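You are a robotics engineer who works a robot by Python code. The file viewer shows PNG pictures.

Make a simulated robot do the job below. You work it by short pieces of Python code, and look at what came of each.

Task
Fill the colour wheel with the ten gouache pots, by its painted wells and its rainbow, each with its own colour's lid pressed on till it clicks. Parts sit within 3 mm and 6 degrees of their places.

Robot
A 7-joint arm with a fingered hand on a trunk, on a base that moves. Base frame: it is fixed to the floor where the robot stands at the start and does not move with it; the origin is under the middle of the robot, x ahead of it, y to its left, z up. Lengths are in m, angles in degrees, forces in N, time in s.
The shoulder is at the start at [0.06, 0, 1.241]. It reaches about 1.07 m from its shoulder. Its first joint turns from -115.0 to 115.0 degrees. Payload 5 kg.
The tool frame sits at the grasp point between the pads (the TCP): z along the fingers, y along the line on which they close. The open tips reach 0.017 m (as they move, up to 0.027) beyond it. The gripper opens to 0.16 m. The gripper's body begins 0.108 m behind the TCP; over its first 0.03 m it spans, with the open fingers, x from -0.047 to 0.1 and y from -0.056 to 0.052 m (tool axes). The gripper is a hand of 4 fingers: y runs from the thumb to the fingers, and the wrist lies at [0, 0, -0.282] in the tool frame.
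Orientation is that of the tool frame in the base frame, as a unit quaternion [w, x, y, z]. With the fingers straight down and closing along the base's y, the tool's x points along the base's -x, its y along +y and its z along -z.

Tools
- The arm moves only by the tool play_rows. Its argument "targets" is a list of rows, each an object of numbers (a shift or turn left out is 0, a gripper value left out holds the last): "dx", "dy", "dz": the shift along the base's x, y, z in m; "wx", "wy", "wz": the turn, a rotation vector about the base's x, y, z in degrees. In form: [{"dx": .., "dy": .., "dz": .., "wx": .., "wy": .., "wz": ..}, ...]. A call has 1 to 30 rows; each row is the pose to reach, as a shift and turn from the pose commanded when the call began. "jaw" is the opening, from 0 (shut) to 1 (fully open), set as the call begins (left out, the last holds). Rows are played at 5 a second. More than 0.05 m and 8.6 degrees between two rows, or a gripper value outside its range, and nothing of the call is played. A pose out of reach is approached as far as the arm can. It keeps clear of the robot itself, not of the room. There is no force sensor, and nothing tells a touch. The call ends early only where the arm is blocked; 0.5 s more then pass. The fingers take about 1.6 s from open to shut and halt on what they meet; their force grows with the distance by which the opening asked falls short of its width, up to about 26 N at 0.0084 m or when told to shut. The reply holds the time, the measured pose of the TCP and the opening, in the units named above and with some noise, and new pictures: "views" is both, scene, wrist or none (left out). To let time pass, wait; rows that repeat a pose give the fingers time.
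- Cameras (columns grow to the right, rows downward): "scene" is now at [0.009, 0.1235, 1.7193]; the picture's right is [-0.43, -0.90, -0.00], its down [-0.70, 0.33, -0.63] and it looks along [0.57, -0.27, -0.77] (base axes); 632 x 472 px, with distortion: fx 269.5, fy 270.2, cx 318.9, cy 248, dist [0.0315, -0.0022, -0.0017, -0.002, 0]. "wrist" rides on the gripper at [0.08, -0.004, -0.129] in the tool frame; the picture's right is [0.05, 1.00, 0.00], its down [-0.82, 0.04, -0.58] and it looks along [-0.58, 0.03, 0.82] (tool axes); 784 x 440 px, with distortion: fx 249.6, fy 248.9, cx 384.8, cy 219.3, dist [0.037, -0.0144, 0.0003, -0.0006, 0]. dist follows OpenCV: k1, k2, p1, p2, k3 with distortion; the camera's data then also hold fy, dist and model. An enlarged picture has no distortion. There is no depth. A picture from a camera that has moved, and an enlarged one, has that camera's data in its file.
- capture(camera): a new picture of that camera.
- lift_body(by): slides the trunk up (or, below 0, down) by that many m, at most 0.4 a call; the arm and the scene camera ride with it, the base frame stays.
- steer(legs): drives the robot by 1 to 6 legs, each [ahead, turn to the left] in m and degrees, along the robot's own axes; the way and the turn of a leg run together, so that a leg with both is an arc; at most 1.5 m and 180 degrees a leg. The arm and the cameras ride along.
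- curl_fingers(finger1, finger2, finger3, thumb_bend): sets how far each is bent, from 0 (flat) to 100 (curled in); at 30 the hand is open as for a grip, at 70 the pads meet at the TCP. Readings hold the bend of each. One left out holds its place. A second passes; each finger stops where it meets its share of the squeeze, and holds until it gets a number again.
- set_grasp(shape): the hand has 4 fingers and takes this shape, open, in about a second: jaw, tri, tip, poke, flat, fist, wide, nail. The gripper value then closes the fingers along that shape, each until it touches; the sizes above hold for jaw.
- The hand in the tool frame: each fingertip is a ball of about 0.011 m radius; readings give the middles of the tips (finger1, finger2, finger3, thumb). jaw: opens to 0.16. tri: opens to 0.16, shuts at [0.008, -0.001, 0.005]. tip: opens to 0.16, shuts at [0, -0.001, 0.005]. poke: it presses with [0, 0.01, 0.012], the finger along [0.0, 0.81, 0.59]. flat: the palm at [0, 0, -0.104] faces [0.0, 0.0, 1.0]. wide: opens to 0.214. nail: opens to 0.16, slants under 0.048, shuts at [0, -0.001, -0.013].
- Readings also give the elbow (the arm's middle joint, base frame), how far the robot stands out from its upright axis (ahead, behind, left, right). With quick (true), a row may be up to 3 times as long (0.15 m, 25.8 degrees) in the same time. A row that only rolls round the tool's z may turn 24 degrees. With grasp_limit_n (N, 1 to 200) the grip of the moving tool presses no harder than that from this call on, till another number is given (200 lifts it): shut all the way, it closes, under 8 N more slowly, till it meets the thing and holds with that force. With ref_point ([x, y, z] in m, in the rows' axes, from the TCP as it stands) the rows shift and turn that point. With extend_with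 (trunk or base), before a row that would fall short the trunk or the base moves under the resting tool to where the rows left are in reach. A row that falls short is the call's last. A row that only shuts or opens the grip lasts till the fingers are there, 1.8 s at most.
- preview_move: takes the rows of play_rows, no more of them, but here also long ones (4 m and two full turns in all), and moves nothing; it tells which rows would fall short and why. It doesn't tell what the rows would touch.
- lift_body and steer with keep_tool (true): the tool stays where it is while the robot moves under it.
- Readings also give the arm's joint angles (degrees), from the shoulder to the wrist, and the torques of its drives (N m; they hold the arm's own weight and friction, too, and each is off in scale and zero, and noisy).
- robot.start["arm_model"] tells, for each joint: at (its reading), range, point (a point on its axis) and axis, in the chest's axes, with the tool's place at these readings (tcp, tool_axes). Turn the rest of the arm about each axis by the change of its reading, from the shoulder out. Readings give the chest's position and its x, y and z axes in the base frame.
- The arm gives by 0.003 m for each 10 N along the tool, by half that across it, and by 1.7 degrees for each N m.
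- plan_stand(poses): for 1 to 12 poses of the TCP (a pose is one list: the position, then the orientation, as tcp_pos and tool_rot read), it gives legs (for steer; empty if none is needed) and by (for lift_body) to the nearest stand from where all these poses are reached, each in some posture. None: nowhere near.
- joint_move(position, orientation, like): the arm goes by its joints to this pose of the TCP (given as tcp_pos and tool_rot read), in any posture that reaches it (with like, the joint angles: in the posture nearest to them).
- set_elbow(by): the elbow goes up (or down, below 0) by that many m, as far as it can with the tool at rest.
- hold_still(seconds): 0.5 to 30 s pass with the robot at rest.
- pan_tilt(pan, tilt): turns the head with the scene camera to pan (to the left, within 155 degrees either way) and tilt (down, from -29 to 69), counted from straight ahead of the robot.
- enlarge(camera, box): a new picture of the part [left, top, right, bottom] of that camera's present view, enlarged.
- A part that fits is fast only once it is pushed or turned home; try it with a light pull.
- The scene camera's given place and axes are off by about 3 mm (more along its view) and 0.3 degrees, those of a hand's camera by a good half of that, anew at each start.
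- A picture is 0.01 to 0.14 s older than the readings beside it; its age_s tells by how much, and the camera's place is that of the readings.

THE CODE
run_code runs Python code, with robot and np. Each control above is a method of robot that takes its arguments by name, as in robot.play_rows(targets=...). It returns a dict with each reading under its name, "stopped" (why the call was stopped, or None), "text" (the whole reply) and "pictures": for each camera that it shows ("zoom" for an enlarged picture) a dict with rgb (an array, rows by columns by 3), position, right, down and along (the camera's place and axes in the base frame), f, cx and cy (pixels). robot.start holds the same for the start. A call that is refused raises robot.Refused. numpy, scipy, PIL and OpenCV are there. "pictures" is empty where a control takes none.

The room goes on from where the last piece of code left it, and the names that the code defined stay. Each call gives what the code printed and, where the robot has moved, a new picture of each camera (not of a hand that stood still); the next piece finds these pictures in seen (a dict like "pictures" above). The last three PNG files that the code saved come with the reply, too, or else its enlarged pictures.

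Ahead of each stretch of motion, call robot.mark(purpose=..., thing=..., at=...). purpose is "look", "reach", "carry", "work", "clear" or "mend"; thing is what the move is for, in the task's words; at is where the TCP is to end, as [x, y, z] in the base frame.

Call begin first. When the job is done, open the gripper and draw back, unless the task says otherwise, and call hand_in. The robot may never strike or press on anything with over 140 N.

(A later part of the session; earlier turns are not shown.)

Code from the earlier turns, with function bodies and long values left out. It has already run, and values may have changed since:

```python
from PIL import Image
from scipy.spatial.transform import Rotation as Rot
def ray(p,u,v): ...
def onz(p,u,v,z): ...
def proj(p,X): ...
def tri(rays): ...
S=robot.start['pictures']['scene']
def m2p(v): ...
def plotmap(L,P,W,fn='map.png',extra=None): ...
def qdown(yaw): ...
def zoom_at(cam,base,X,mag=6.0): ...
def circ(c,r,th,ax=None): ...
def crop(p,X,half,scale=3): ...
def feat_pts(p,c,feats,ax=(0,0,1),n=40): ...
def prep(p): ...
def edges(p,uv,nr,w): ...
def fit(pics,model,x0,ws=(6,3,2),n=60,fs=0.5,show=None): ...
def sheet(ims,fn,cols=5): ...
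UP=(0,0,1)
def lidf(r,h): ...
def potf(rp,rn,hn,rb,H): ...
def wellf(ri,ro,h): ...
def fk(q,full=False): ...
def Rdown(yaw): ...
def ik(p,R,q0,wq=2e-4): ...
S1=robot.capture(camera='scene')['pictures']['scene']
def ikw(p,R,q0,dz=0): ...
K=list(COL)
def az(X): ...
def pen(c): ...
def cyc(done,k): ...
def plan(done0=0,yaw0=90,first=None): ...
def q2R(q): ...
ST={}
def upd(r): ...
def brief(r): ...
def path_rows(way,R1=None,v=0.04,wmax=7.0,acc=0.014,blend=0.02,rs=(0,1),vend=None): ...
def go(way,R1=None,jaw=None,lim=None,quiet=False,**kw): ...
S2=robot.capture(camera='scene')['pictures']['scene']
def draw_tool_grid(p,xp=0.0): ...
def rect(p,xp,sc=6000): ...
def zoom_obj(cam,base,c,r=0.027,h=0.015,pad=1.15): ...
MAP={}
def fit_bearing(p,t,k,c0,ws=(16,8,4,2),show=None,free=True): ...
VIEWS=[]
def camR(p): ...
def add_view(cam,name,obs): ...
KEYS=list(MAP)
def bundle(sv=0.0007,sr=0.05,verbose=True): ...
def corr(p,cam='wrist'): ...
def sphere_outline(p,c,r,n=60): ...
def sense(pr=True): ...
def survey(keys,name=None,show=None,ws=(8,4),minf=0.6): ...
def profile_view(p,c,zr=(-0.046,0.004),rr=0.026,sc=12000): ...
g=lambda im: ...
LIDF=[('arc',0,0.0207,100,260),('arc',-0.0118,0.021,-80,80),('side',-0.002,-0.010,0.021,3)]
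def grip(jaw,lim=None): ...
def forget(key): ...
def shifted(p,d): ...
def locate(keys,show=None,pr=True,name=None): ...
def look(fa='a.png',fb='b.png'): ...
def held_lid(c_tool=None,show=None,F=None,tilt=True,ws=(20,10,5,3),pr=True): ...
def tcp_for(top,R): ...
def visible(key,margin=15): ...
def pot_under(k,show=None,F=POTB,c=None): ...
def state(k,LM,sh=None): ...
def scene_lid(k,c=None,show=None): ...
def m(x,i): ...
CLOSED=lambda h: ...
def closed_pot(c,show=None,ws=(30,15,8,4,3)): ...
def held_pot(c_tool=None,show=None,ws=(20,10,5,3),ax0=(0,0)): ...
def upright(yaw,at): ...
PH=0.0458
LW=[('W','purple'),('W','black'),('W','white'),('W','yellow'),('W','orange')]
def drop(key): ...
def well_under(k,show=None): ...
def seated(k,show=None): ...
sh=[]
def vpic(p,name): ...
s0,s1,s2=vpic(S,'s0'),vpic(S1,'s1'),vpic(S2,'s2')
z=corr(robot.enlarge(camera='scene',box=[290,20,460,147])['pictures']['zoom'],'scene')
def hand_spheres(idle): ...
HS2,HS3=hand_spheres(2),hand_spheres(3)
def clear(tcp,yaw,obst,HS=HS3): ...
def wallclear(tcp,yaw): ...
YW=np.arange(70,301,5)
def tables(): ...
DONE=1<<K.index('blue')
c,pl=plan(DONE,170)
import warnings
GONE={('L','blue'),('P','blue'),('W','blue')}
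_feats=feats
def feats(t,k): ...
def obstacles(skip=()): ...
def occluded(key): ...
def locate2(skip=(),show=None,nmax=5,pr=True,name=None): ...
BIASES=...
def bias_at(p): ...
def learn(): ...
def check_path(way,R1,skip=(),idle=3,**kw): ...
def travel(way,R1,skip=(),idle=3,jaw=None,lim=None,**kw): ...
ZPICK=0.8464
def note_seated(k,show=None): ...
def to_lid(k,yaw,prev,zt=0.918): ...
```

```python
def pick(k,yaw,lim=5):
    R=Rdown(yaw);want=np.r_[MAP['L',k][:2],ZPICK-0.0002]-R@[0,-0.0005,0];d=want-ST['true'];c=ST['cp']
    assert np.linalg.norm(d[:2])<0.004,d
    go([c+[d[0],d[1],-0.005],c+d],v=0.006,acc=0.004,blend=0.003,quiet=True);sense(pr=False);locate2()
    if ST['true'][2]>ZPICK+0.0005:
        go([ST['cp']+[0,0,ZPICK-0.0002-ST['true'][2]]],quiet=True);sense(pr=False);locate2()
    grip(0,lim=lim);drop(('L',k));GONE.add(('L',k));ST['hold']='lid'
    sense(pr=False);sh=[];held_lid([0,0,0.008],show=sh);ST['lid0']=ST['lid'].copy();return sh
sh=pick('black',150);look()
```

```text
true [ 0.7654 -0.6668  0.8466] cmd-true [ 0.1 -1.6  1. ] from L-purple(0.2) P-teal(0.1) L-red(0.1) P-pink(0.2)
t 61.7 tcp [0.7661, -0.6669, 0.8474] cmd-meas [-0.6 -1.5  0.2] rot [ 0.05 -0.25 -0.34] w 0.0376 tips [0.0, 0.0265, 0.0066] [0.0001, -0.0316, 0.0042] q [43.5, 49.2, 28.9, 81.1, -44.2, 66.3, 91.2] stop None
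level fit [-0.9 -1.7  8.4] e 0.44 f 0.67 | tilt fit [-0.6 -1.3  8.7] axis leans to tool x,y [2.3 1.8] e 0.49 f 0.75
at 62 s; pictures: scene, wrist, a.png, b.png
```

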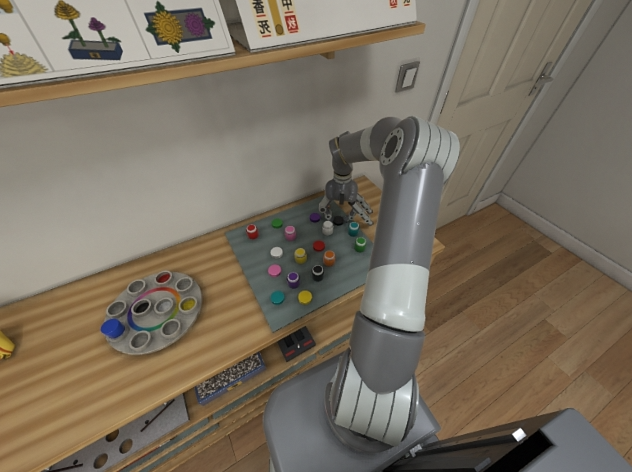

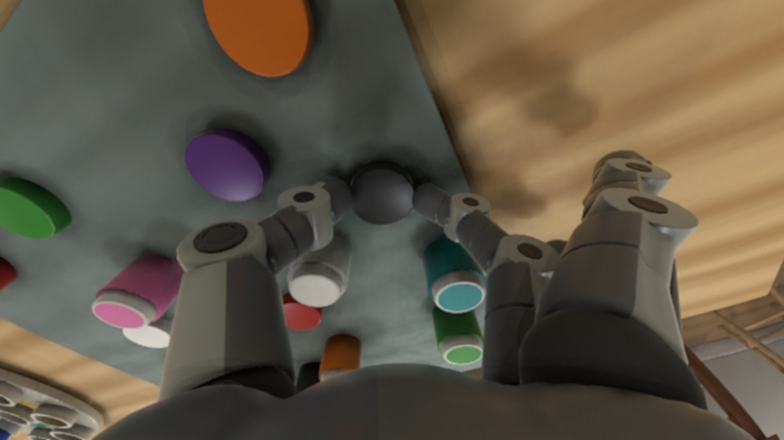

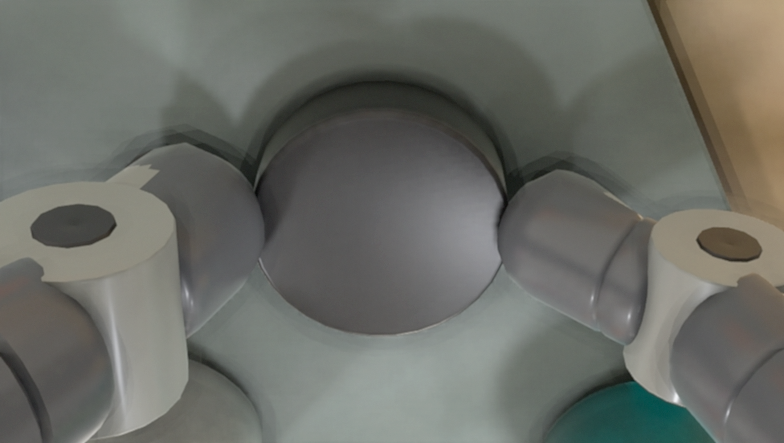

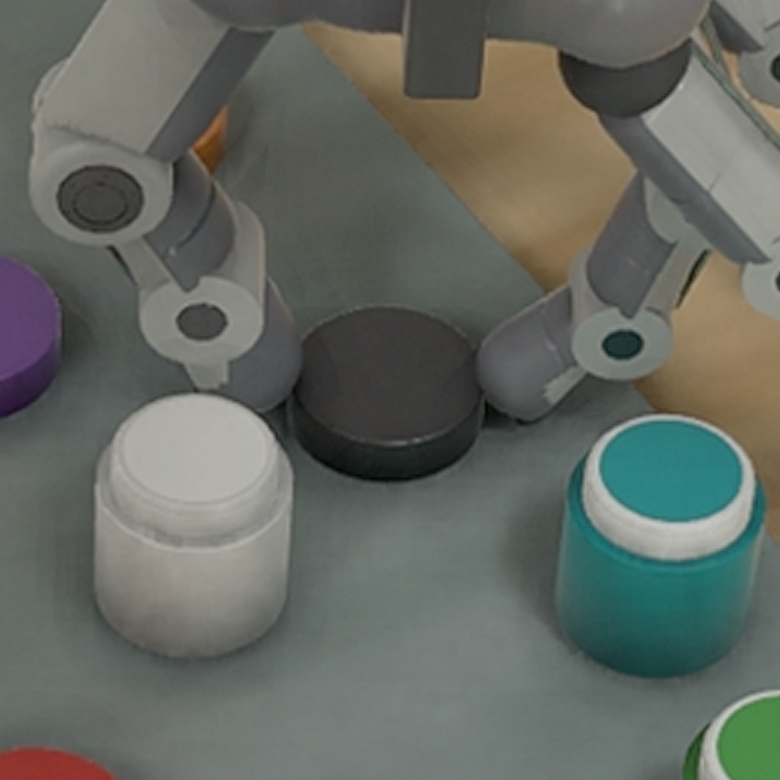

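```python
def to_pot(k,yaw,zt=0.912):
    R=Rdown(yaw);P=MAP['P',k];hov=P+[0,0,0.012+0.009]-R@ST['lid'];b=bias_at(hov);c=ST['cp'];ST['goal']=('P',k)
    robot.mark(purpose='carry',thing=k+' lid',at=[float(v) for v in hov-[0,0,0.017]])
    L=np.linalg.norm(hov[:2]-c[:2]);tot=L+zt-c[2]+zt-hov[2]
    travel([[c[0],c[1],zt],np.r_[hov[:2]+b[:2],zt],hov+b],R,skip=[('P',k)],idle=2,blend=[(0.025,0.025),(0.04,0.01)],rs=(0.045/tot,1-0.012/tot),v=0.035,acc=0.011)
    sense(pr=False);sh=[];locate2(skip=[('P',k)],name='P'+k);learn();held_lid(show=sh)
    pb=pot_under(k,sh);print('lid - pot',((ST['true']+ST['tR']@ST['lid']-pb)*1000).round(2));ST['pb']=pb;return sh
sh=sh+to_pot('black',150);sheet(sh,'f.png');look()
```

```text
rows 16 clearance 17.4 mm (('P', 'white'), 0) wall 101 mm every row is in reach
t 65.3 tcp [0.5772, -0.48, 0.8992] cmd-meas [ 1.7 -1.3  0.4] rot [ 0.05 -0.25 -0.34] w 0.0371 tips [0.0, 0.0265, 0.0066] [0.0001, -0.0316, 0.0042] q [49.3, 15.4, 39.5, 128.7, -27.5, 47.0, 106.3] stop None
true [ 0.5775 -0.4796  0.8987] cmd-true [ 1.3 -1.7  0.8] from P-orange(0.1) P-yellow(0.1) L-pink(0.1) L-yellow(0.1)
level fit [-1.2 -1.4  8.5] e 0.30 f 0.88 | tilt fit [-1.2 -1.5  8.3] axis leans to tool x,y [-1.  -0.5] e 0.24 f 0.85
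pot under lid: diff [-0.12 -0.06] 0.14 0.96
lid - pot [-1.26  0.63 21.08]
at 65 s; pictures: scene, wrist, f.png, a.png, b.png
```

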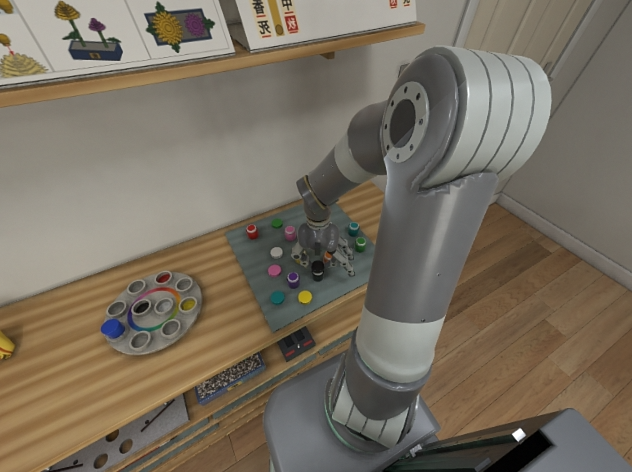

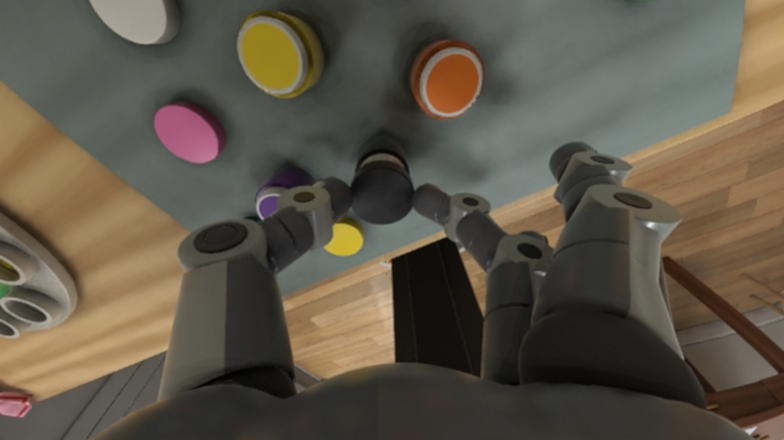

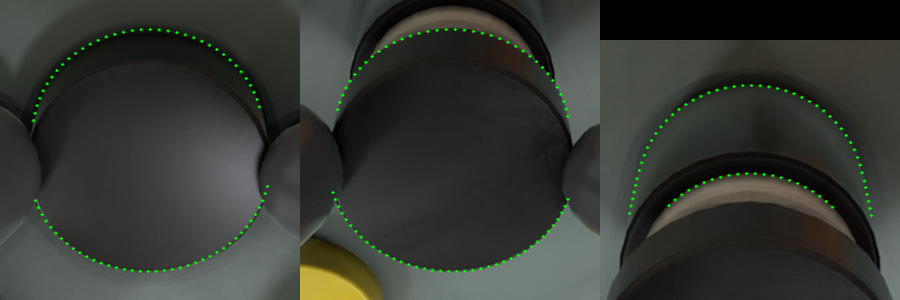

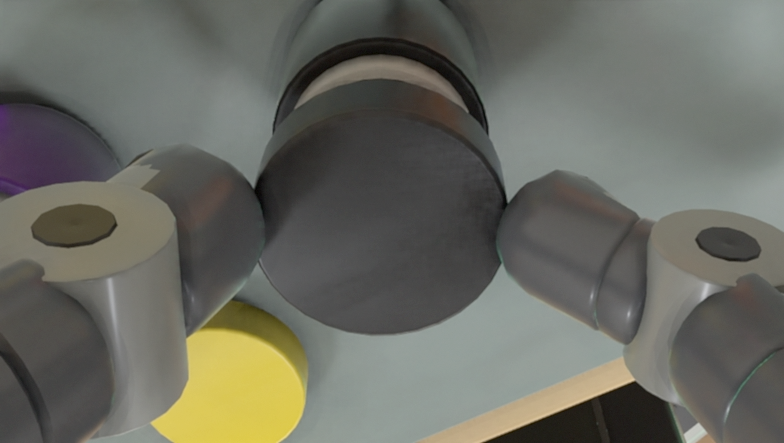

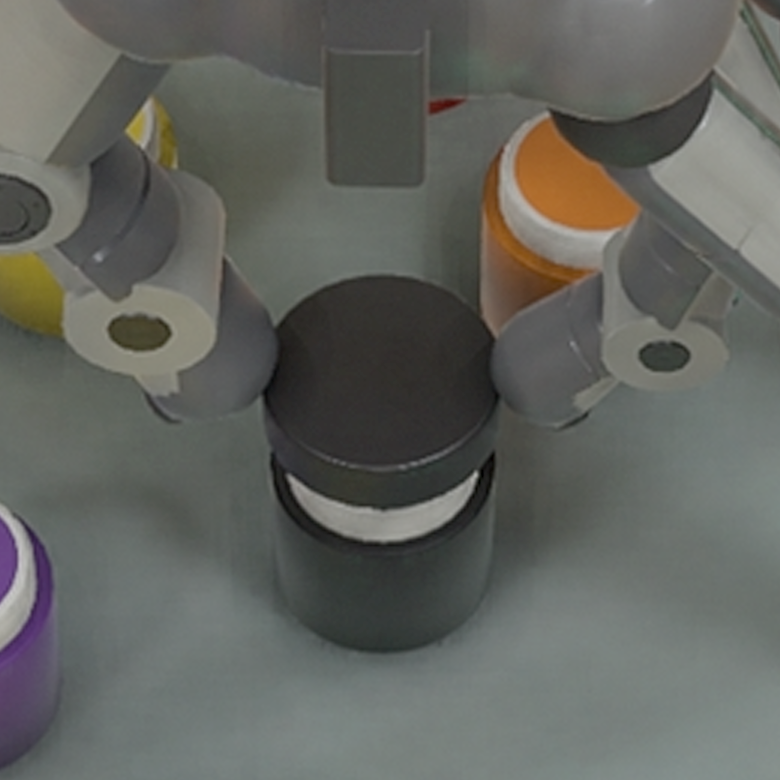

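```python
POTLOW=[('arc',-0.0405,0.0199,-75,75),('side',-0.028,-0.037,0.02,4)]
FAR=[('arc',0,0.0207,104,256)]
def lid_on_pot(k,show=None,c=None):
    """lid's top over the pot's top, taking the lid as centred on the pot"""
    c=MAP['P',k] if c is None else c
    Wc=shifted(corr(ST['W']),ST['off']);p=shifted(corr(zoom_obj('wrist',Wc,c+[0,0,0.004],r=0.027,h=0.05,pad=1.05)),ST['off'])
    x,e,f=fit([p],lambda x,i:((x[0],x[1],c[2]),POTLOW,UP),c[:2],ws=(8,4,3),n=90,show=show)
    y,e2,f2=fit([p],lambda y,i:(y,FAR,UP),[*x,c[2]+0.004],ws=(10,5,3),n=90,show=show)
    h,e3,f3=fit([p],lambda h,i:((x[0],x[1],c[2]+h[0]),[('arc',0,0.0207,130,230)],UP),[0.004],ws=(10,5,3),n=90)
    ct=ST['tR'].T@(np.r_[x,c[2]+h[0]]-ST['true']);ST['lid']=ct
    print('pot moved',((x-c[:2])*1000).round(2),'(%.2f %.2f)'%(e,f),'lid free fit',((y-np.r_[x,c[2]])*1000).round(2),'lid height %.2f'%(h[0]*1000),'(%.2f %.2f)'%(e3,f3),'in tool',(ct*1000).round(1))
    return np.r_[x,c[2]],h[0]
def seat_way(k,extra):
    ct,at=ST['lid2'];ct=(ct+ST['lid'])/2
    want=np.r_[(ST['pb'][:2]+MAP['P',k][:2])/2,MAP['P',k][2]+0.0038]-ST['tR']@ct
    d=want-ST['true'];assert np.linalg.norm(d[:2])<0.004,d
    c=ST['cp'];return [c+[d[0],d[1],-0.004],c+d-[0,0,extra]],want
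way,want=seat_way('black',0)
go(way,v=0.005,acc=0.004,blend=0.003);sense(pr=False);locate2(skip=[('P','black')]);sh=[];pb,h=lid_on_pot('black',sh);scene_lid('black',pb,sh);print(ST['r']['joint torques'])
assert h<0.0062
robot.mark(purpose='work',thing='black lid',at=[float(v) for v in want-[0,0,0.008]])
go([ST['cp']-[0,0,0.012]],v=0.003,acc=0.003);sense(pr=False);locate2(skip=[('P','black')]);pb,h=lid_on_pot('black',sh);scene_lid('black',pb,sh);print(ST['r']['joint torques'])
sheet(sh,'f.png',4);look()
```

```text
t 66.5 tcp [0.5794, -0.48, 0.8826] cmd-meas [ 0.8 -2.  -0.4] rot [ 0.05 -0.25 -0.34] w 0.0371 tips [0.0, 0.0265, 0.0066] [0.0001, -0.0316, 0.0042] q [49.4, 18.3, 39.9, 128.9, -30.6, 44.8, 110.1] stop None
true [ 0.5795 -0.4804  0.8818] cmd-true [ 0.7 -1.6  0.4] from P-orange(0.2) P-yellow(0.1) L-pink(0.2) L-yellow(0.3)
pot moved [-0.07 -0.1 ] (0.15 0.94) lid free fit [ 1.3  -0.35  5.57] lid height 3.83 (0.55 0.80) in tool [-1.8 -1.2  8.8]
scene: lid top over pot top 4.81 mm 0.21 0.81 0.29 1.0
[1.65, -14.09, 1.89, -11.4, -0.17, -0.18, 0.05]
t 68.0 tcp [0.5808, -0.4815, 0.8716] cmd-meas [-0.6 -0.5 -1.4] rot [-0.06 -0.22 -0.34] w 0.0375 tips [0.0, 0.0265, 0.0066] [0.0001, -0.0316, 0.0042] q [48.2, 19.7, 38.6, 129.1, -31.6, 43.1, 111.9] stop None
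true [ 0.5799 -0.4804  0.871 ] cmd-true [ 0.3 -1.5 -0.9] from P-orange(0.1) P-yellow(0.1) L-pink(0.1) L-yellow(0.1)
pot moved [-1.03  0.29] (0.12 0.97) lid free fit [ 0.76 -0.35  4.41] lid height 3.41 (0.27 1.00) in tool [-3.2 -0.9 -1.5]
scene: lid top over pot top 2.87 mm 0.18 0.9 0.15 1.0
[0.29, -11.33, 1.57, -8.93, -0.24, 0.22, 0.03]
at 68 s; pictures: scene, wrist, f.png, a.png, b.png
```

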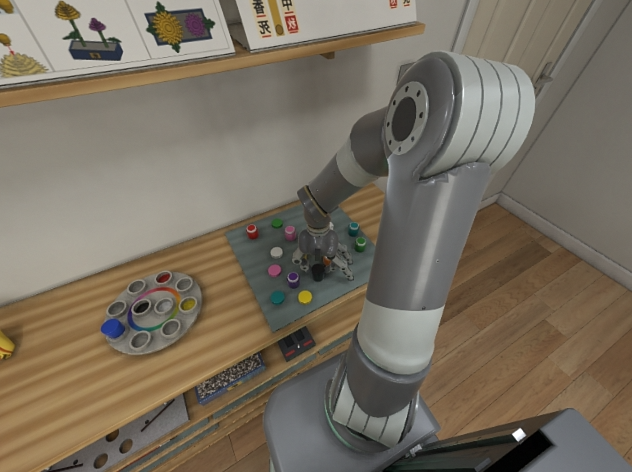

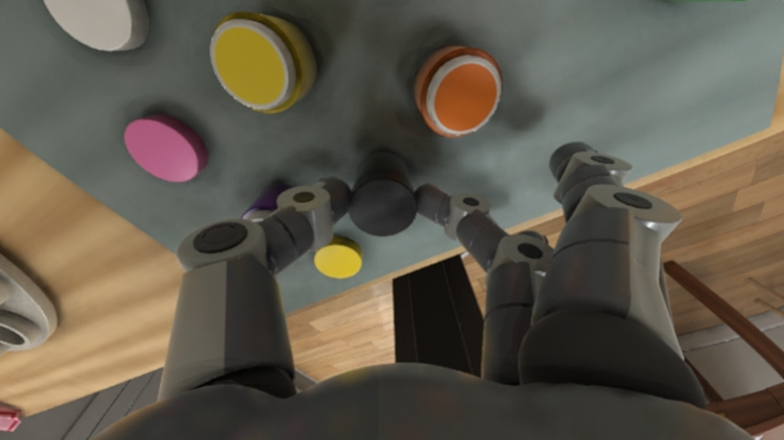

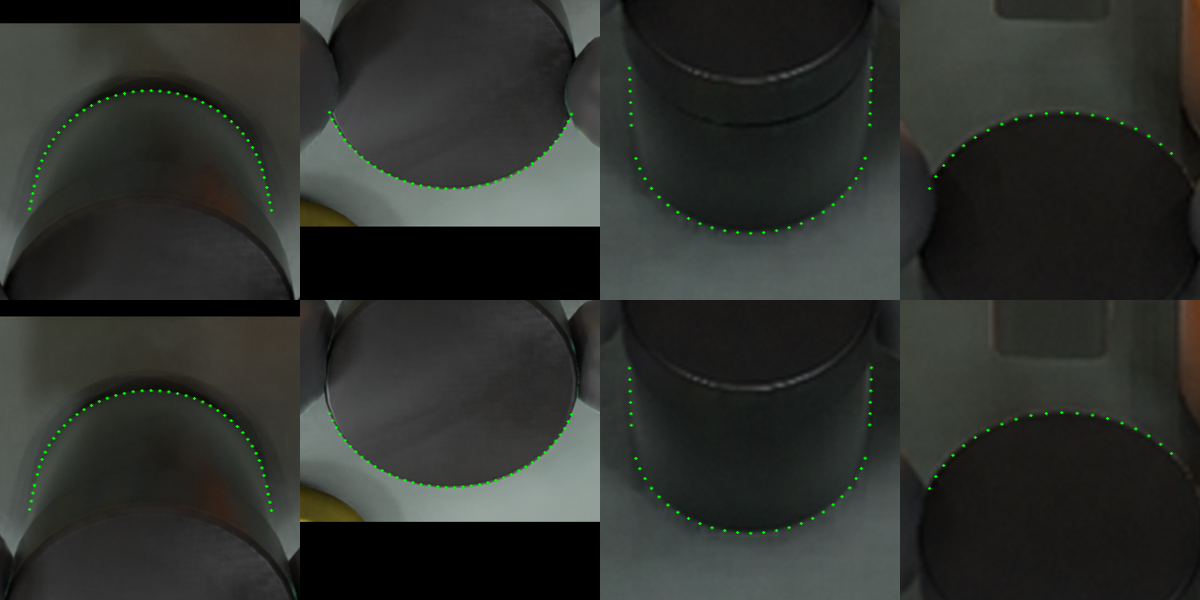

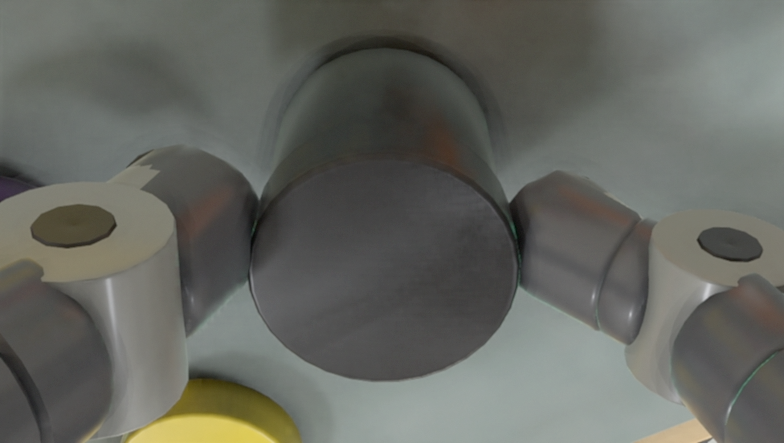

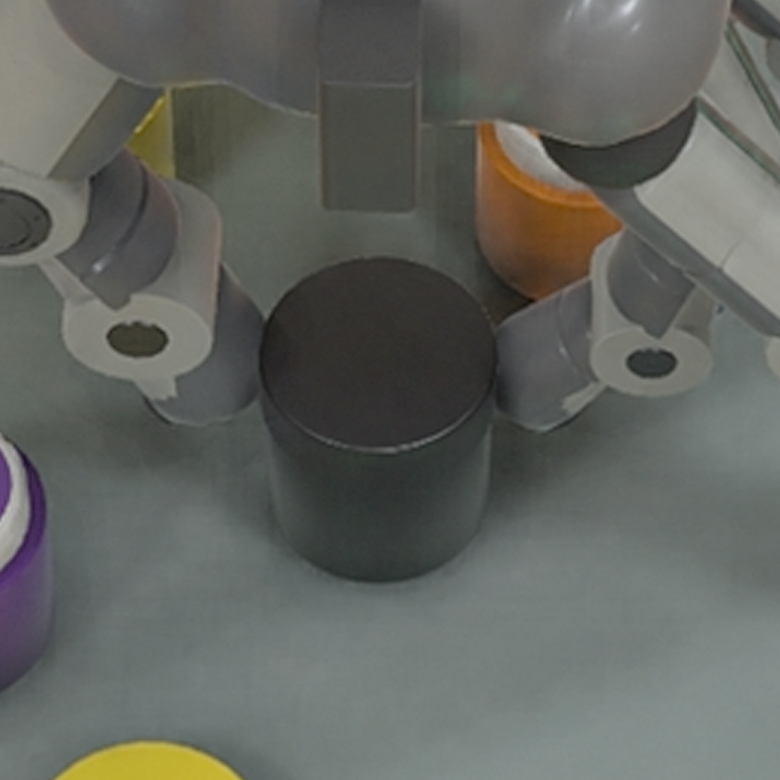

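```python
def pull(k,lim=9):
    robot.mark(purpose='work',thing=k+' lid (light pull)',at=[float(v) for v in ST['true']+[0,0,0.013]])
    drop(('P',k));GONE.add(('P',k));ST['hold']='pot'
    c=ST['cp'];go([c+[0,0,0.015]],v=0.006,acc=0.003,lim=lim)
    sense(pr=False);locate2();sh=[];held_pot(show=sh);return sh
sh=pull('black');sheet(sh,'f.png');look()
```

```text
t 69.4 tcp [0.5804, -0.4802, 0.8845] cmd-meas [-0.2 -1.8  0.7] rot [ 0.05 -0.25 -0.34] w 0.0367 tips [0.0, 0.0287, 0.0065] [0.0001, -0.0316, 0.0042] q [49.1, 18.0, 39.5, 128.7, -30.1, 45.1, 109.6] stop None
true [ 0.5799 -0.4805  0.8837] cmd-true [ 0.3 -1.5  1.5] from P-orange(0.0) P-yellow(0.0) L-pink(0.1) L-yellow(0.1)
upright fit [-3.1 -0.8 -1.1] e 0.38 f 0.86 | free fit [-3.6 -0.6 -0.8] leans (world x,y) [-0.9 -0.5] (tool x,y) [-0.7  0.8] e 0.16 f 1.00
at 69 s; pictures: scene, wrist, f.png, a.png, b.png
```

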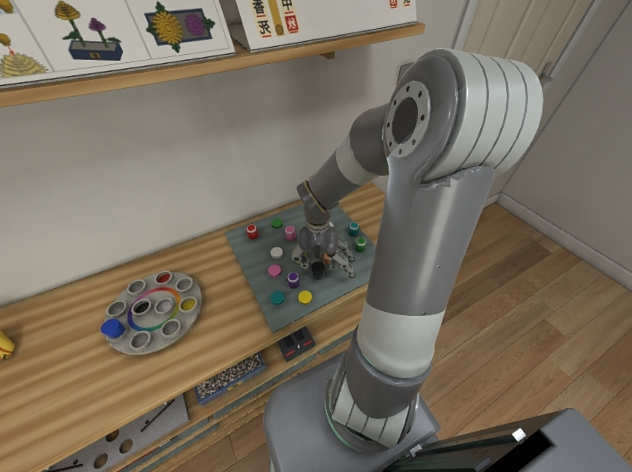

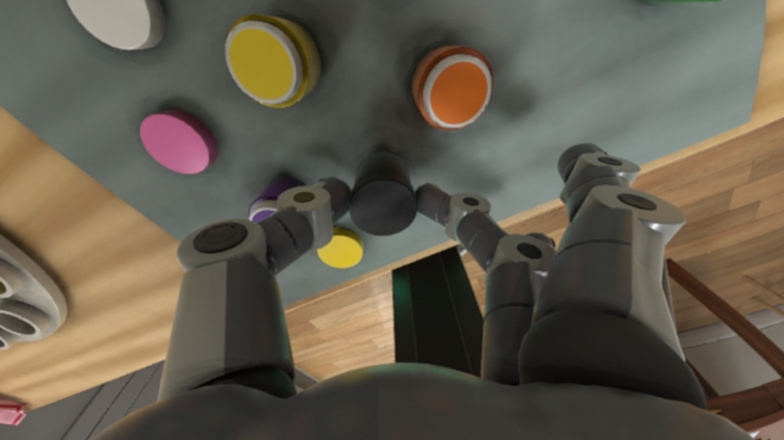

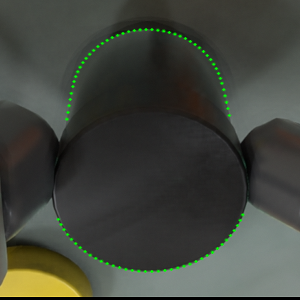

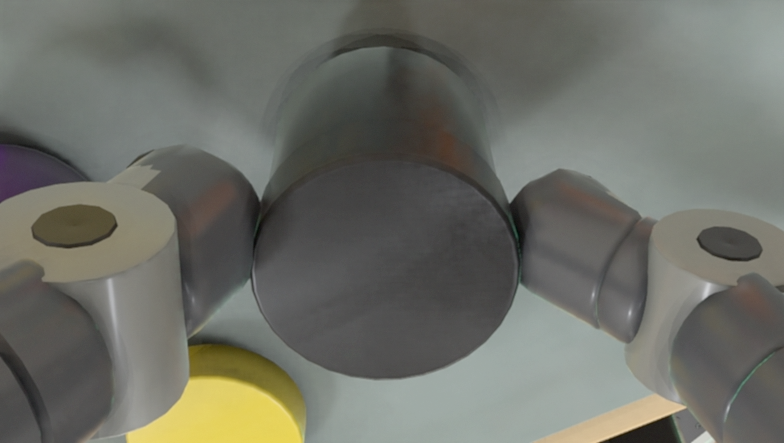

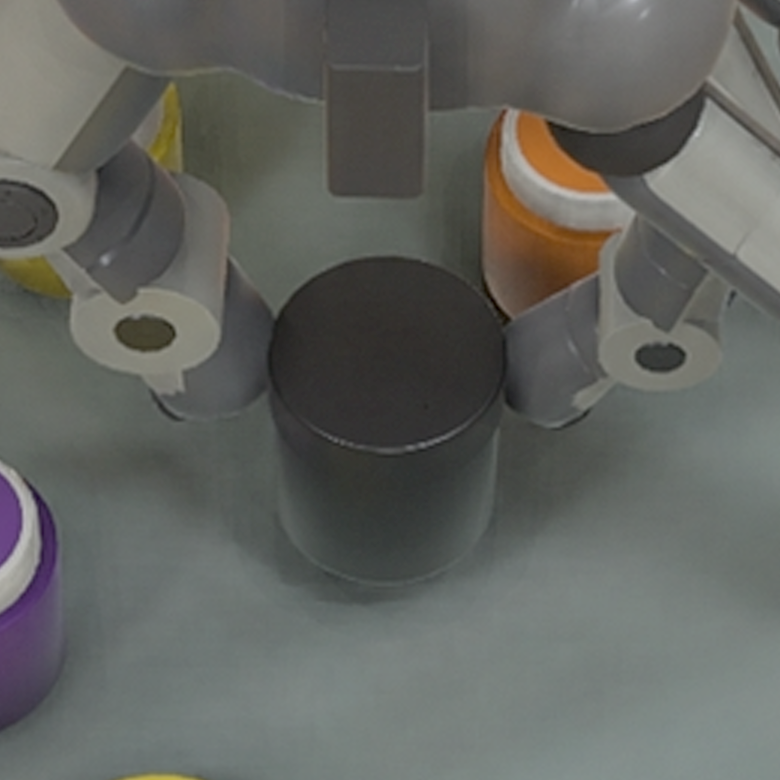

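```python
def to_well(k,yaw,zt=0.94,b1=(0.025,0.04),b2=(0.06,0.02)):
    ct,at=ST['pot'];R=upright(yaw,at);Wl=MAP['W',k];hov=Wl+[0,0,0.006+PH]-R@ct;b=bias_at(hov);c=ST['cp'];ST['goal']=('W',k)
    robot.mark(purpose='carry',thing=k+' pot',at=[float(v) for v in hov-[0,0,0.02]])
    L=np.linalg.norm(hov[:2]-c[:2]);tot=L+zt-c[2]+zt-hov[2]
    travel([[c[0],c[1],zt],np.r_[hov[:2]+b[:2],zt],hov+b],R,blend=[b1,b2],rs=(0.03/tot,1-0.03/tot),v=0.04,acc=0.012)
    return at_well(k)
def at_well(k):
    sense(pr=False);sh=[];locate2(skip=[('W',k)],name='W'+k);learn();wu=well_under(k,sh);ct,at=held_pot(show=sh)
    ST['foot']=ST['true']+ST['tR']@(ct-0.0445*at);ST['wu']=wu;print('foot - well',((ST['foot']-wu)*1000).round(2));return sh
sh=to_well('black',150);sheet(sh,'f.png');look()
```

```text
rows 21 clearance 15.8 mm (('W', 'white'), 20) wall 123 mm every row is in reach
t 73.9 tcp [0.7142, 0.0241, 0.9009] cmd-meas [ 1.9 -0.7  1.1] rot [-0.38  0.11 -0.2 ] w 0.0356 tips [0.0002, 0.0265, 0.0055] [0.0001, -0.0305, 0.0044] q [-16.9, 50.0, 37.8, 74.9, -52.4, 77.8, 153.1] stop None
true [0.7141 0.0238 0.8999] cmd-true [ 2.  -0.4  2.1] from W-pink(0.1) W-orange(0.1) W-teal(0.2) W-white(0.1) T-blue(0.1)
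well under pot: diff [-0.13 -0.06] 0.25 0.93
upright fit [-3.8 -0.7 -0.7] e 0.39 f 0.71 | free fit [-3.2 -0.4 -1.1] leans (world x,y) [ 0.3 -0.7] (tool x,y) [-0.2  1. ] e 0.33 f 0.78
foot - well [-0.88 -1.62  7.56]
at 74 s; pictures: scene, wrist, f.png, a.png, b.png
```

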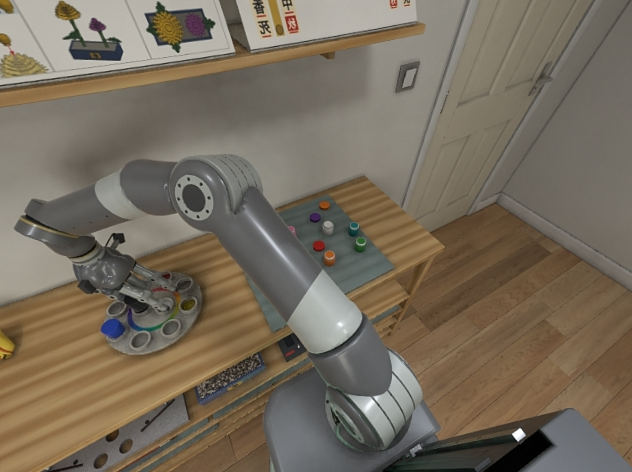

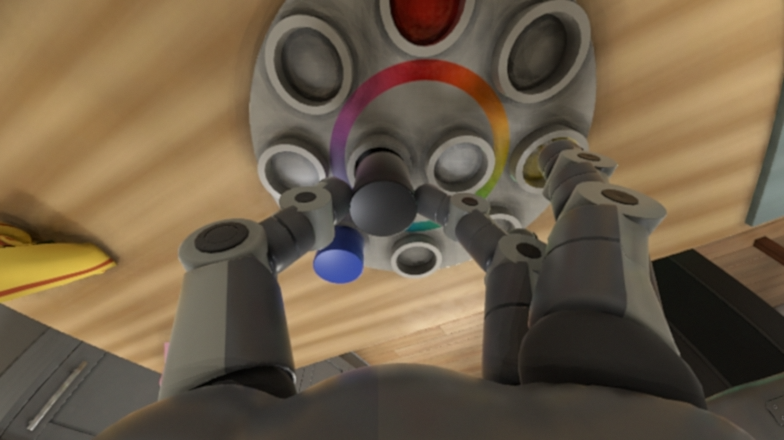

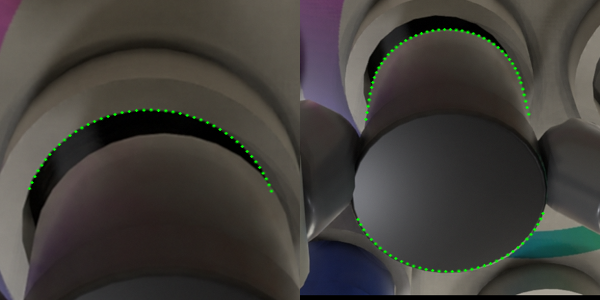

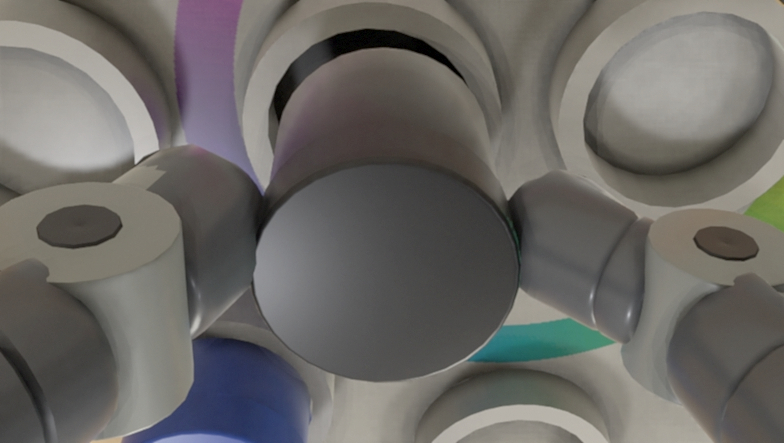

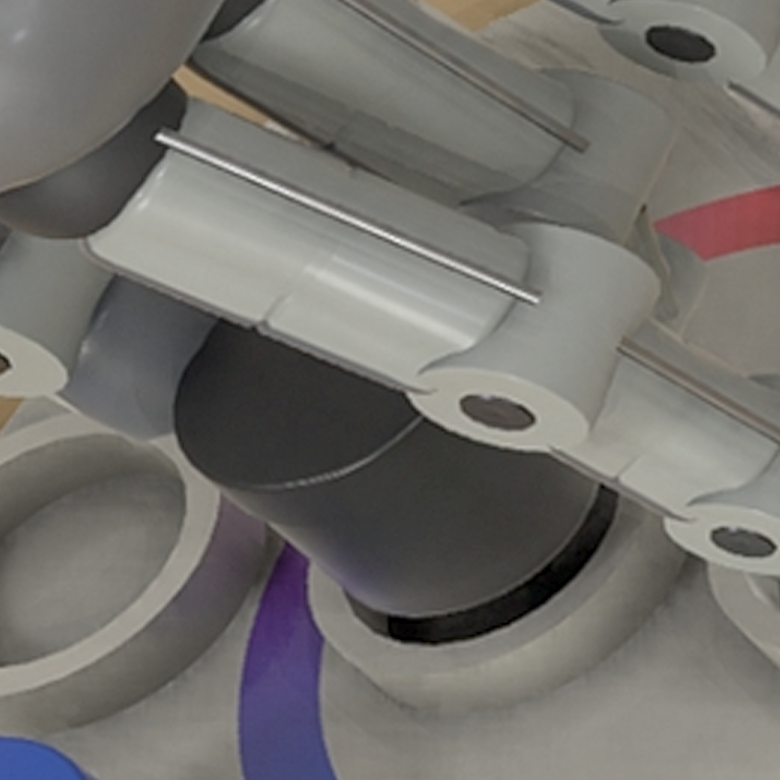

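```python
def scene_foot(k,show=None):
    s=robot.capture(camera='scene')['pictures']['scene'];c=MAP['W',k];foot=ST['foot']
    z=corr(zoom_at('scene',corr(s,'scene'),c),'scene')
    x,e,f=fit([z],lambda x,i:((x[0],x[1],c[2]),[('arc',0,0.0205,-70,45),('arc',0,0.0255,-70,45)],UP),c[:2],ws=(3,2),show=show)
    y,e2,f2=fit([z],lambda x,i:((x[0],x[1],foot[2]),[('arc',0.0005,0.0199,-70,45)],UP),foot[:2]+x-c[:2],ws=(3,2),show=show);print('scene foot - well',((y-x)*1000).round(2),np.round([e,f,e2,f2],2))
    return y-x,min(f,f2)
def insert(k,use_scene=True):
    e=(ST['foot']-(ST['wu']+MAP['W',k])/2)
    if use_scene:
        es,f=scene_foot(k)
        if f>0.9 and np.linalg.norm(es-e[:2])<0.0008: e[:2]=0.6*e[:2]+0.4*es
    assert np.linalg.norm(e[:2])<0.004,e
    b0=ST['cp']-ST['true'];dz=-(e[2]-0.001+0.014+0.0012);c=ST['cp']
    go([c+[-e[0],-e[1],-0.002],c+[-e[0],-e[1],dz]],v=0.005,acc=0.003,blend=0.002)
    sense(pr=False);locate2(skip=[('W',k)]);push=(b0-(ST['cp']-ST['true']))[2]
    top=ST['true'][2]-ST['lid'][2]-(MAP['W',k][2]+PH-0.014);print('held up by %.1f mm; lid top over its seat %.1f mm'%(push*1000,top*1000))
    assert push<0.0035 and abs(top)<0.002,'not seated'
    robot.mark(purpose='clear',thing=k+' pot',at=[float(v) for v in ST['true']])
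    grip(0.33);ST['hold']=None;sense(pr=False);locate2(skip=[('W',k)]);sh=[];note_seated(k,sh);return sh
sh=insert('black');sheet(sh,'f.png');look()
```

```text
scene foot - well [-0.83 -1.77] [0.16 0.91 0.08 1.  ]
t 75.6 tcp [0.7157, 0.0264, 0.8798] cmd-meas [ 1.3 -1.3  0.4] rot [-0.24  0.19 -0.2 ] w 0.0358 tips [0.0002, 0.0265, 0.0055] [0.0001, -0.0305, 0.0044] q [-17.6, 51.7, 36.9, 74.9, -52.4, 75.6, 154.3] stop None
true [0.7153 0.0266 0.8791] cmd-true [ 1.7 -1.5  1.1] from W-pink(0.1) W-orange(0.1) W-teal(0.1) T-blue(0.2)
held up by 1.0 mm; lid top over its seat -0.5 mm
t 77.1 tcp [0.7155, 0.0268, 0.8797] cmd-meas [ 1.5 -1.7  0.5] rot [-0.24  0.19 -0.2 ] w 0.0525 tips [0.0002, 0.0373, 0.0064] [0.0001, -0.0387, 0.0037] q [-17.6, 51.7, 37.0, 74.9, -52.3, 75.6, 154.3] stop None
true [0.7151 0.027  0.879 ] cmd-true [ 1.9 -1.8  1.2] from W-pink(0.2) W-orange(0.1) W-teal(0.2) T-blue(0.2) W-yellow(0.1)
black seated: lid top - expected [-1.68  1.24 -1.98] 0.45 0.65 at nominal height [0.26 0.36]
at 77 s; pictures: scene, wrist, f.png, a.png, b.png
```

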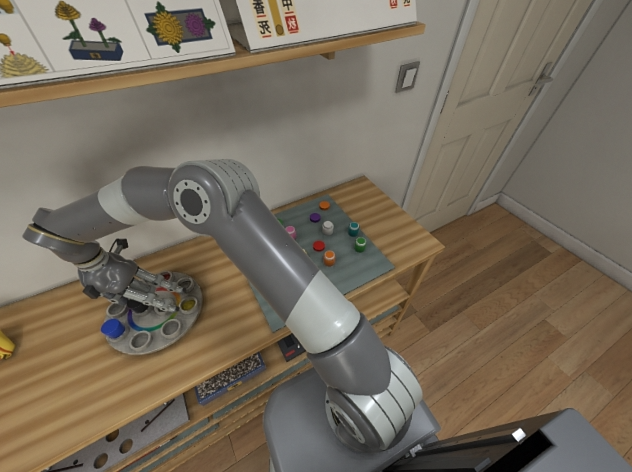

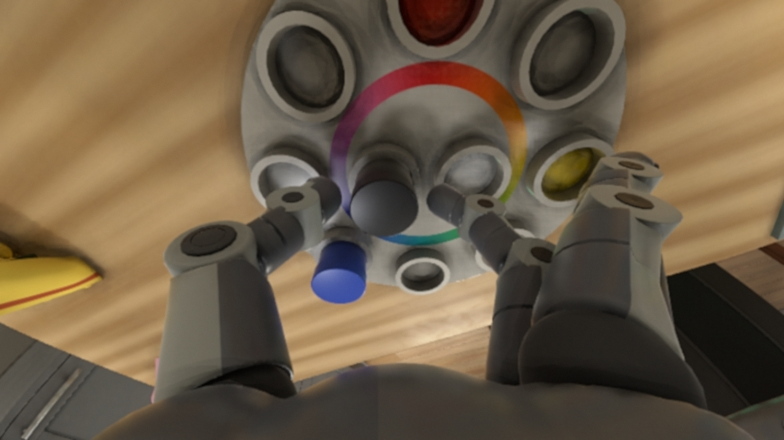

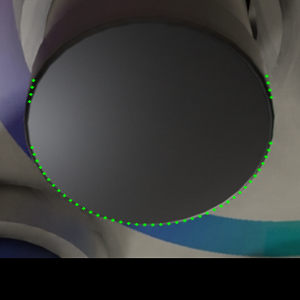

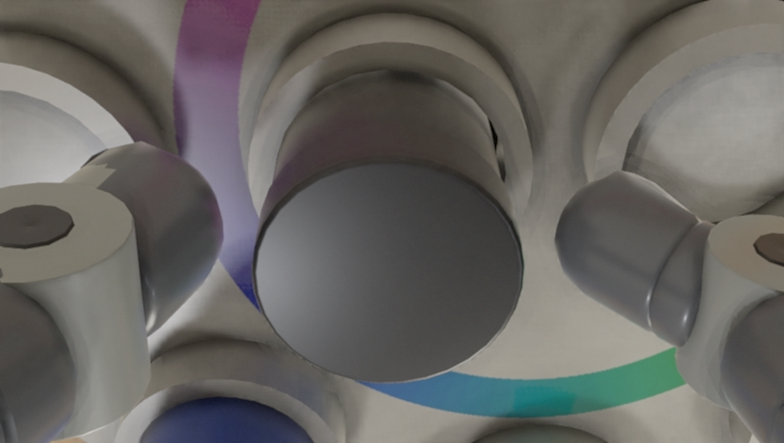

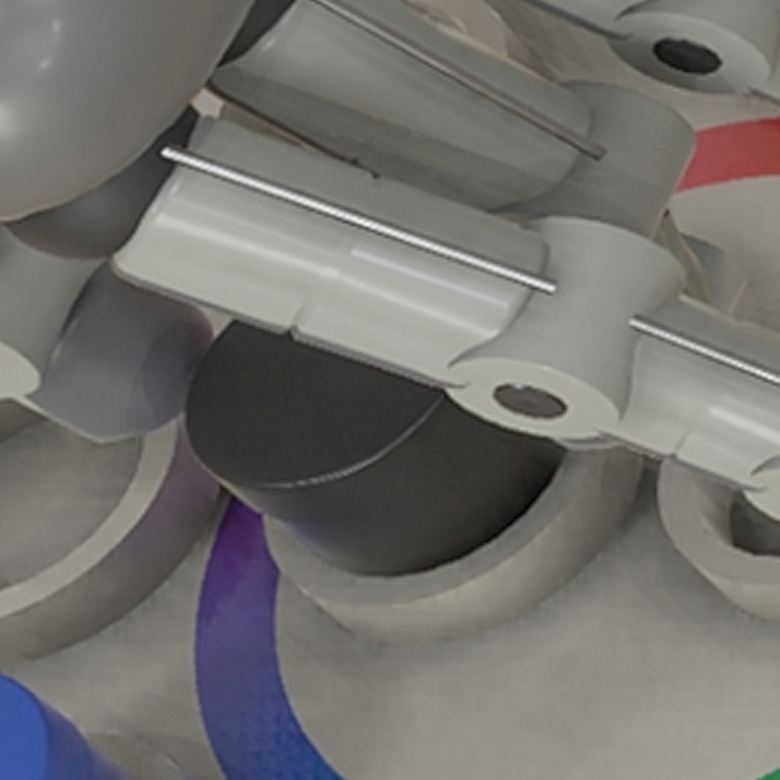

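```python
SETTLED=[(np.array([0.523,-0.556,0.86]),np.array([0.0006,-0.0008,0.0009])),(np.array([0.678,-0.293,0.89]),np.array([-0.0003,-0.0023,0.0012])),(np.array([0.664,0.093,0.89]),np.array([0.001,-0.0019,0.0017])),
 (np.array([0.765,-0.667,0.85]),np.array([0.0001,-0.0016,0.001])),(np.array([0.58,-0.48,0.88]),np.array([0.0005,-0.0016,0.001])),(np.array([0.715,0.027,0.88]),np.array([0.0017,-0.0015,0.0015]))]
def bias_at(p):
    w=np.array([1/(np.linalg.norm(q[:2]-p[:2])**2+0.12**2)**1.5 for q,b in SETTLED]);return (w[:,None]*np.array([b for q,b in SETTLED])).sum(0)/w.sum()
def learn(): pass
def learn2():
    if ST['nlm']>=2: SETTLED.append((ST['true'].copy(),np.r_[(ST['cp']-ST['true'])[:2],bias_at(ST['true'])[2]]))
def relax():
    """part of the present lag that the next short move will lose"""
    return 0.5*(bias_at(ST['true'])-(ST['cp']-ST['true']))
PINCH=np.array([0.0004,-0.0008,0])
def lid_here(k,show=None):
    c=MAP['L',k];Wc=shifted(corr(ST['W']),ST['off']);p=shifted(corr(zoom_obj('wrist',Wc,c,r=0.027,h=0.012)),ST['off'])
    x,e,f=fit([p],lambda x,i:((x[0],x[1],c[2]),LIDF,UP),c[:2],ws=(8,4,3),n=90,show=show);print('lid diff',((x-c[:2])*1000).round(2),round(e,2),round(f,2))
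    return np.r_[x,c[2]] if f>0.6 and np.linalg.norm(x-c[:2])<0.003 else c
def pick(k,yaw,lim=5):
    R=Rdown(yaw);X=lid_here(k);want=np.r_[X[:2],ZPICK-0.0002]-R@PINCH;d=want-ST['true']+relax();c=ST['cp']
    assert np.linalg.norm(d[:2])<0.004,d
    go([c+[d[0],d[1],-0.005],c+d],v=0.006,acc=0.004,blend=0.003,quiet=True);sense(pr=False);locate2();learn2()
    e=ST['tR'].T@(lid_here(k)-ST['true'])-PINCH;print('lid off the pinch',(e*1000).round(1))
    if ST['true'][2]>ZPICK+0.0005 or abs(e[0])>0.0011:
        dd=ST['tR']@[e[0],0,0] if abs(e[0])>0.0006 else np.zeros(3)
        go([ST['cp']+[dd[0],dd[1],min(0,ZPICK-0.0002-ST['true'][2])]],quiet=True);sense(pr=False);locate2()
    grip(0,lim=lim);drop(('L',k));GONE.add(('L',k));ST['hold']='lid'
    sense(pr=False);sh=[];held_lid([0,0,0.008],show=sh);ST['lid0']=ST['lid'].copy();return sh
def to_lid(k,yaw,prev,zt=0.918):
    ST['hold']=None;R=Rdown(yaw);X=MAP['L',k];tgt=np.r_[X[:2],0.859]-R@PINCH;b=bias_at(tgt);c=ST['cp']
    robot.mark(purpose='reach',thing=k+' lid',at=[float(tgt[0]),float(tgt[1]),ZPICK])
    L=np.linalg.norm(tgt[:2]-c[:2]);tot=L+zt-c[2]+zt-0.859
    travel([[c[0],c[1],zt],np.r_[tgt[:2]+b[:2],zt],tgt+b],R,skip=[('L',k),('T',prev)],idle=1,blend=[(0.018,0.05),(0.07,0.03)],rs=(0.04/tot,1-0.06/tot),v=0.045,vend=(0.015,0.008))
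    sense(pr=False);locate2(name='L'+k)
GONE.add(('T','black'))  # too dark to serve as a landmark
_obst=obstacles
def obstacles(skip=()): return _obst(skip)+([(*MAP['T','black'],0.021,('T','black'))] if ('T','black') not in skip else [])
bundle(verbose=False)
to_lid('purple',150,'black')
sh=pick('purple',150);look()
```

```text
rows 22 clearance 11.4 mm (('W', 'purple'), 0) wall 41 mm every row is in reach
t 81.9 tcp [0.8229, -0.5949, 0.8584] cmd-meas [-1.1 -1.1  1.6] rot [ 0.19 -0.17 -0.34] w 0.0526 tips [0.0002, 0.0373, 0.0064] [0.0001, -0.0387, 0.0037] q [36.4, 52.7, 32.8, 74.2, -49.7, 72.5, 97.8] stop None
true [ 0.8226 -0.5947  0.8593] cmd-true [-0.8 -1.3  0.7] from L-orange(0.1) L-purple(0.0) L-red(0.2) P-red(0.2) L-green(0.1)
lid diff [-0.01  0.01] 0.52 0.88
true [ 0.8206 -0.5948  0.846 ] cmd-true [ 0.7 -1.   1. ] from L-orange(0.0) L-purple(0.0) L-red(0.1) P-red(0.2)
lid diff [-0.06  0.03] 0.43 0.91
lid off the pinch [ 0.7 -0.9  7.2]
t 84.4 tcp [0.8223, -0.5942, 0.8473] cmd-meas [-1.  -1.6 -0.2] rot [-0.36 -0.02 -0.34] w 0.0374 tips [0.0008, 0.0291, 0.0063] [0.0, -0.0308, 0.004] q [36.8, 53.5, 32.6, 75.0, -49.2, 70.5, 98.4] stop None
level fit [0.7 0.1 7.9] e 0.25 f 0.97 | tilt fit [ 0.7 -0.   7.6] axis leans to tool x,y [-1.2 -0.8] e 0.21 f 0.97
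at 84 s; pictures: scene, wrist, a.png, b.png
```

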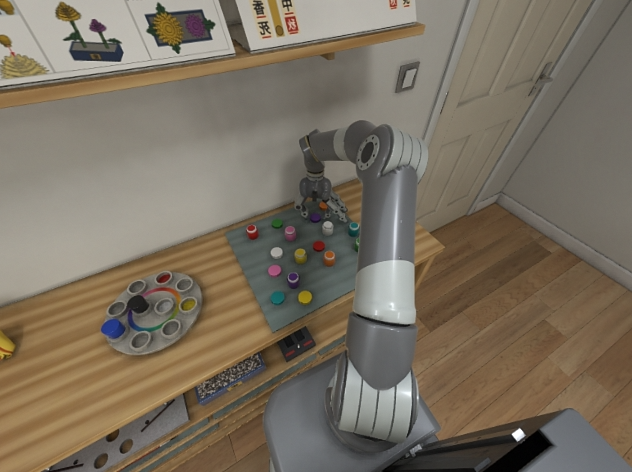

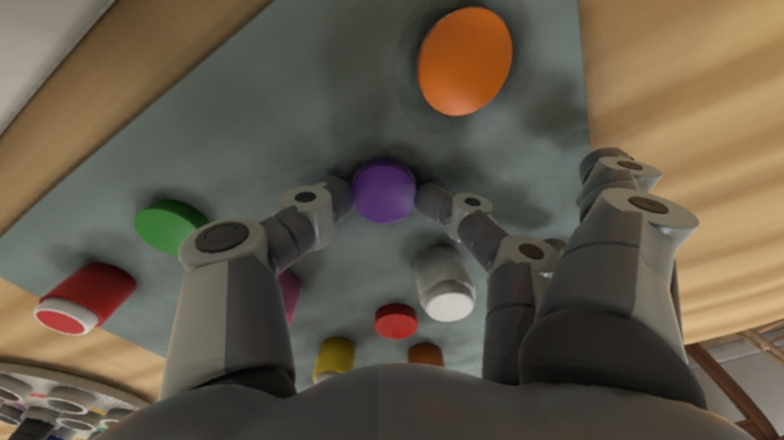

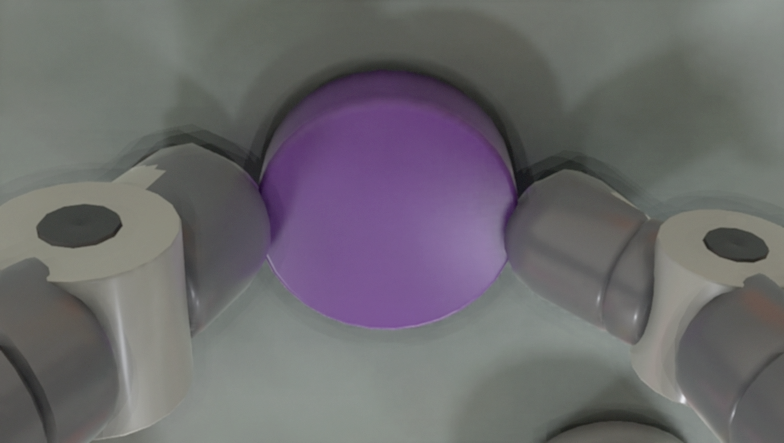

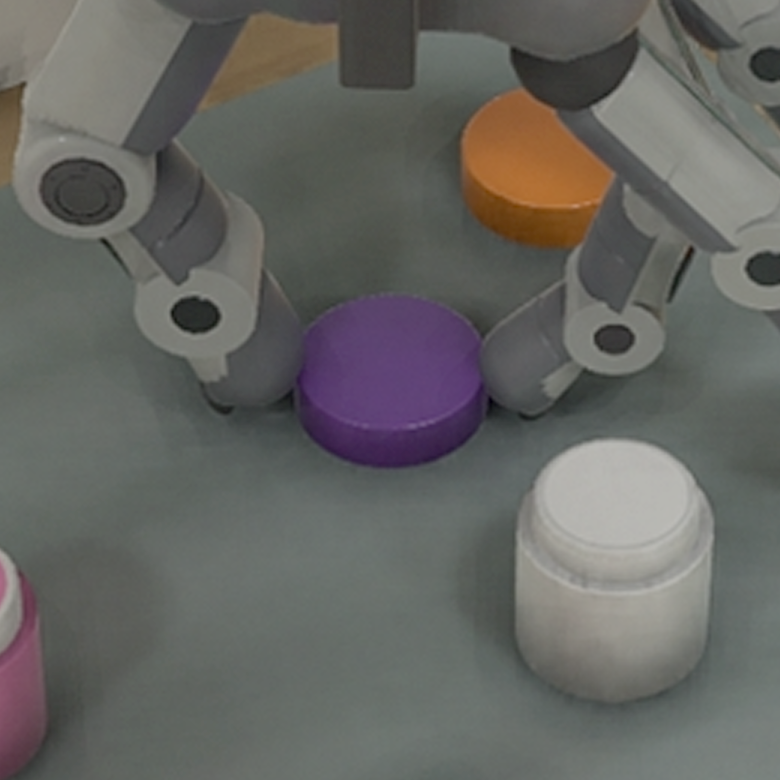

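```python
def press(k,extra=0.0098):
    ct,at=ST['lid2'];ct=(ct+ST['lid'])/2
    assert np.linalg.norm(ST['lid']-ST['lid0'])<0.002 and np.degrees(np.linalg.norm(at[:2]))<4,'lid has shifted'
    assert np.linalg.norm(ST['pb'][:2]-MAP['P',k][:2])<0.001
    want=np.r_[(ST['pb'][:2]+MAP['P',k][:2])/2,MAP['P',k][2]+0.0038]-ST['tR']@ct
    d=want-ST['true']+relax();assert np.linalg.norm(d[:2])<0.004,d
    ex=extra+(ct[2]-0.0083);c=ST['cp']
    robot.mark(purpose='work',thing=k+' lid',at=[float(v) for v in want-[0,0,0.007]])
    go([c+[d[0],d[1],-0.004],c+d-[0,0,ex]],v=0.005,acc=0.004,blend=0.003,vend=(ex+0.002,0.003))
    sense(pr=False);locate2(skip=[('P',k)]);sh=[];pb,h=lid_on_pot(k,sh);scene_lid(k,pb,sh);return sh
sh=to_pot('purple',150)
sh+=press('purple');sheet(sh,'f.png',3);look()
```

```text
rows 17 clearance 11.4 mm (('P', 'teal'), 0) wall 42 mm every row is in reach
t 88.2 tcp [0.5903, -0.3991, 0.897] cmd-meas [ 0.  -0.2  2.1] rot [-0.25 -0.05 -0.34] w 0.0371 tips [-0.0001, 0.028, 0.0056] [-0.0004, -0.0314, 0.0037] q [45.2, 17.5, 47.8, 129.0, -31.9, 47.5, 121.7] stop None
true [ 0.5897 -0.3992  0.8962] cmd-true [ 0.6 -0.1  2.9] from L-pink(0.1) W-yellow(0.3)
level fit [ 0.8 -0.1  8.2] e 0.21 f 0.90 | tilt fit [ 0.8 -0.2  8. ] axis leans to tool x,y [-0.7 -1. ] e 0.22 f 0.92
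pot under lid: diff [ 0.05 -0.21] 0.23 0.97
lid - pot [-0.18 -1.23 18.84]
t 90.2 tcp [0.5909, -0.3967, 0.8755] cmd-meas [-0.6 -2.1 -2. ] rot [-0.08  0.14 -0.34] w 0.0378 tips [-0.0003, 0.0287, 0.006] [-0.0005, -0.0307, 0.0041] q [42.1, 20.2, 45.0, 129.7, -34.5, 44.1, 125.9] stop None
true [ 0.5895 -0.3968  0.875 ] cmd-true [ 0.8 -2.  -1.6] from L-pink(0.1) L-yellow(0.1) W-yellow(0.1)
pot moved [-0.13  0.06] (0.11 0.98) lid free fit [ 0.72 -0.3   4.54] lid height 3.54 (0.16 1.00) in tool [1.4 0.6 2.3]
scene: lid top over pot top 2.75 mm 0.11 0.97 0.08 0.95
at 90 s; pictures: scene, wrist, f.png, a.png, b.png
```

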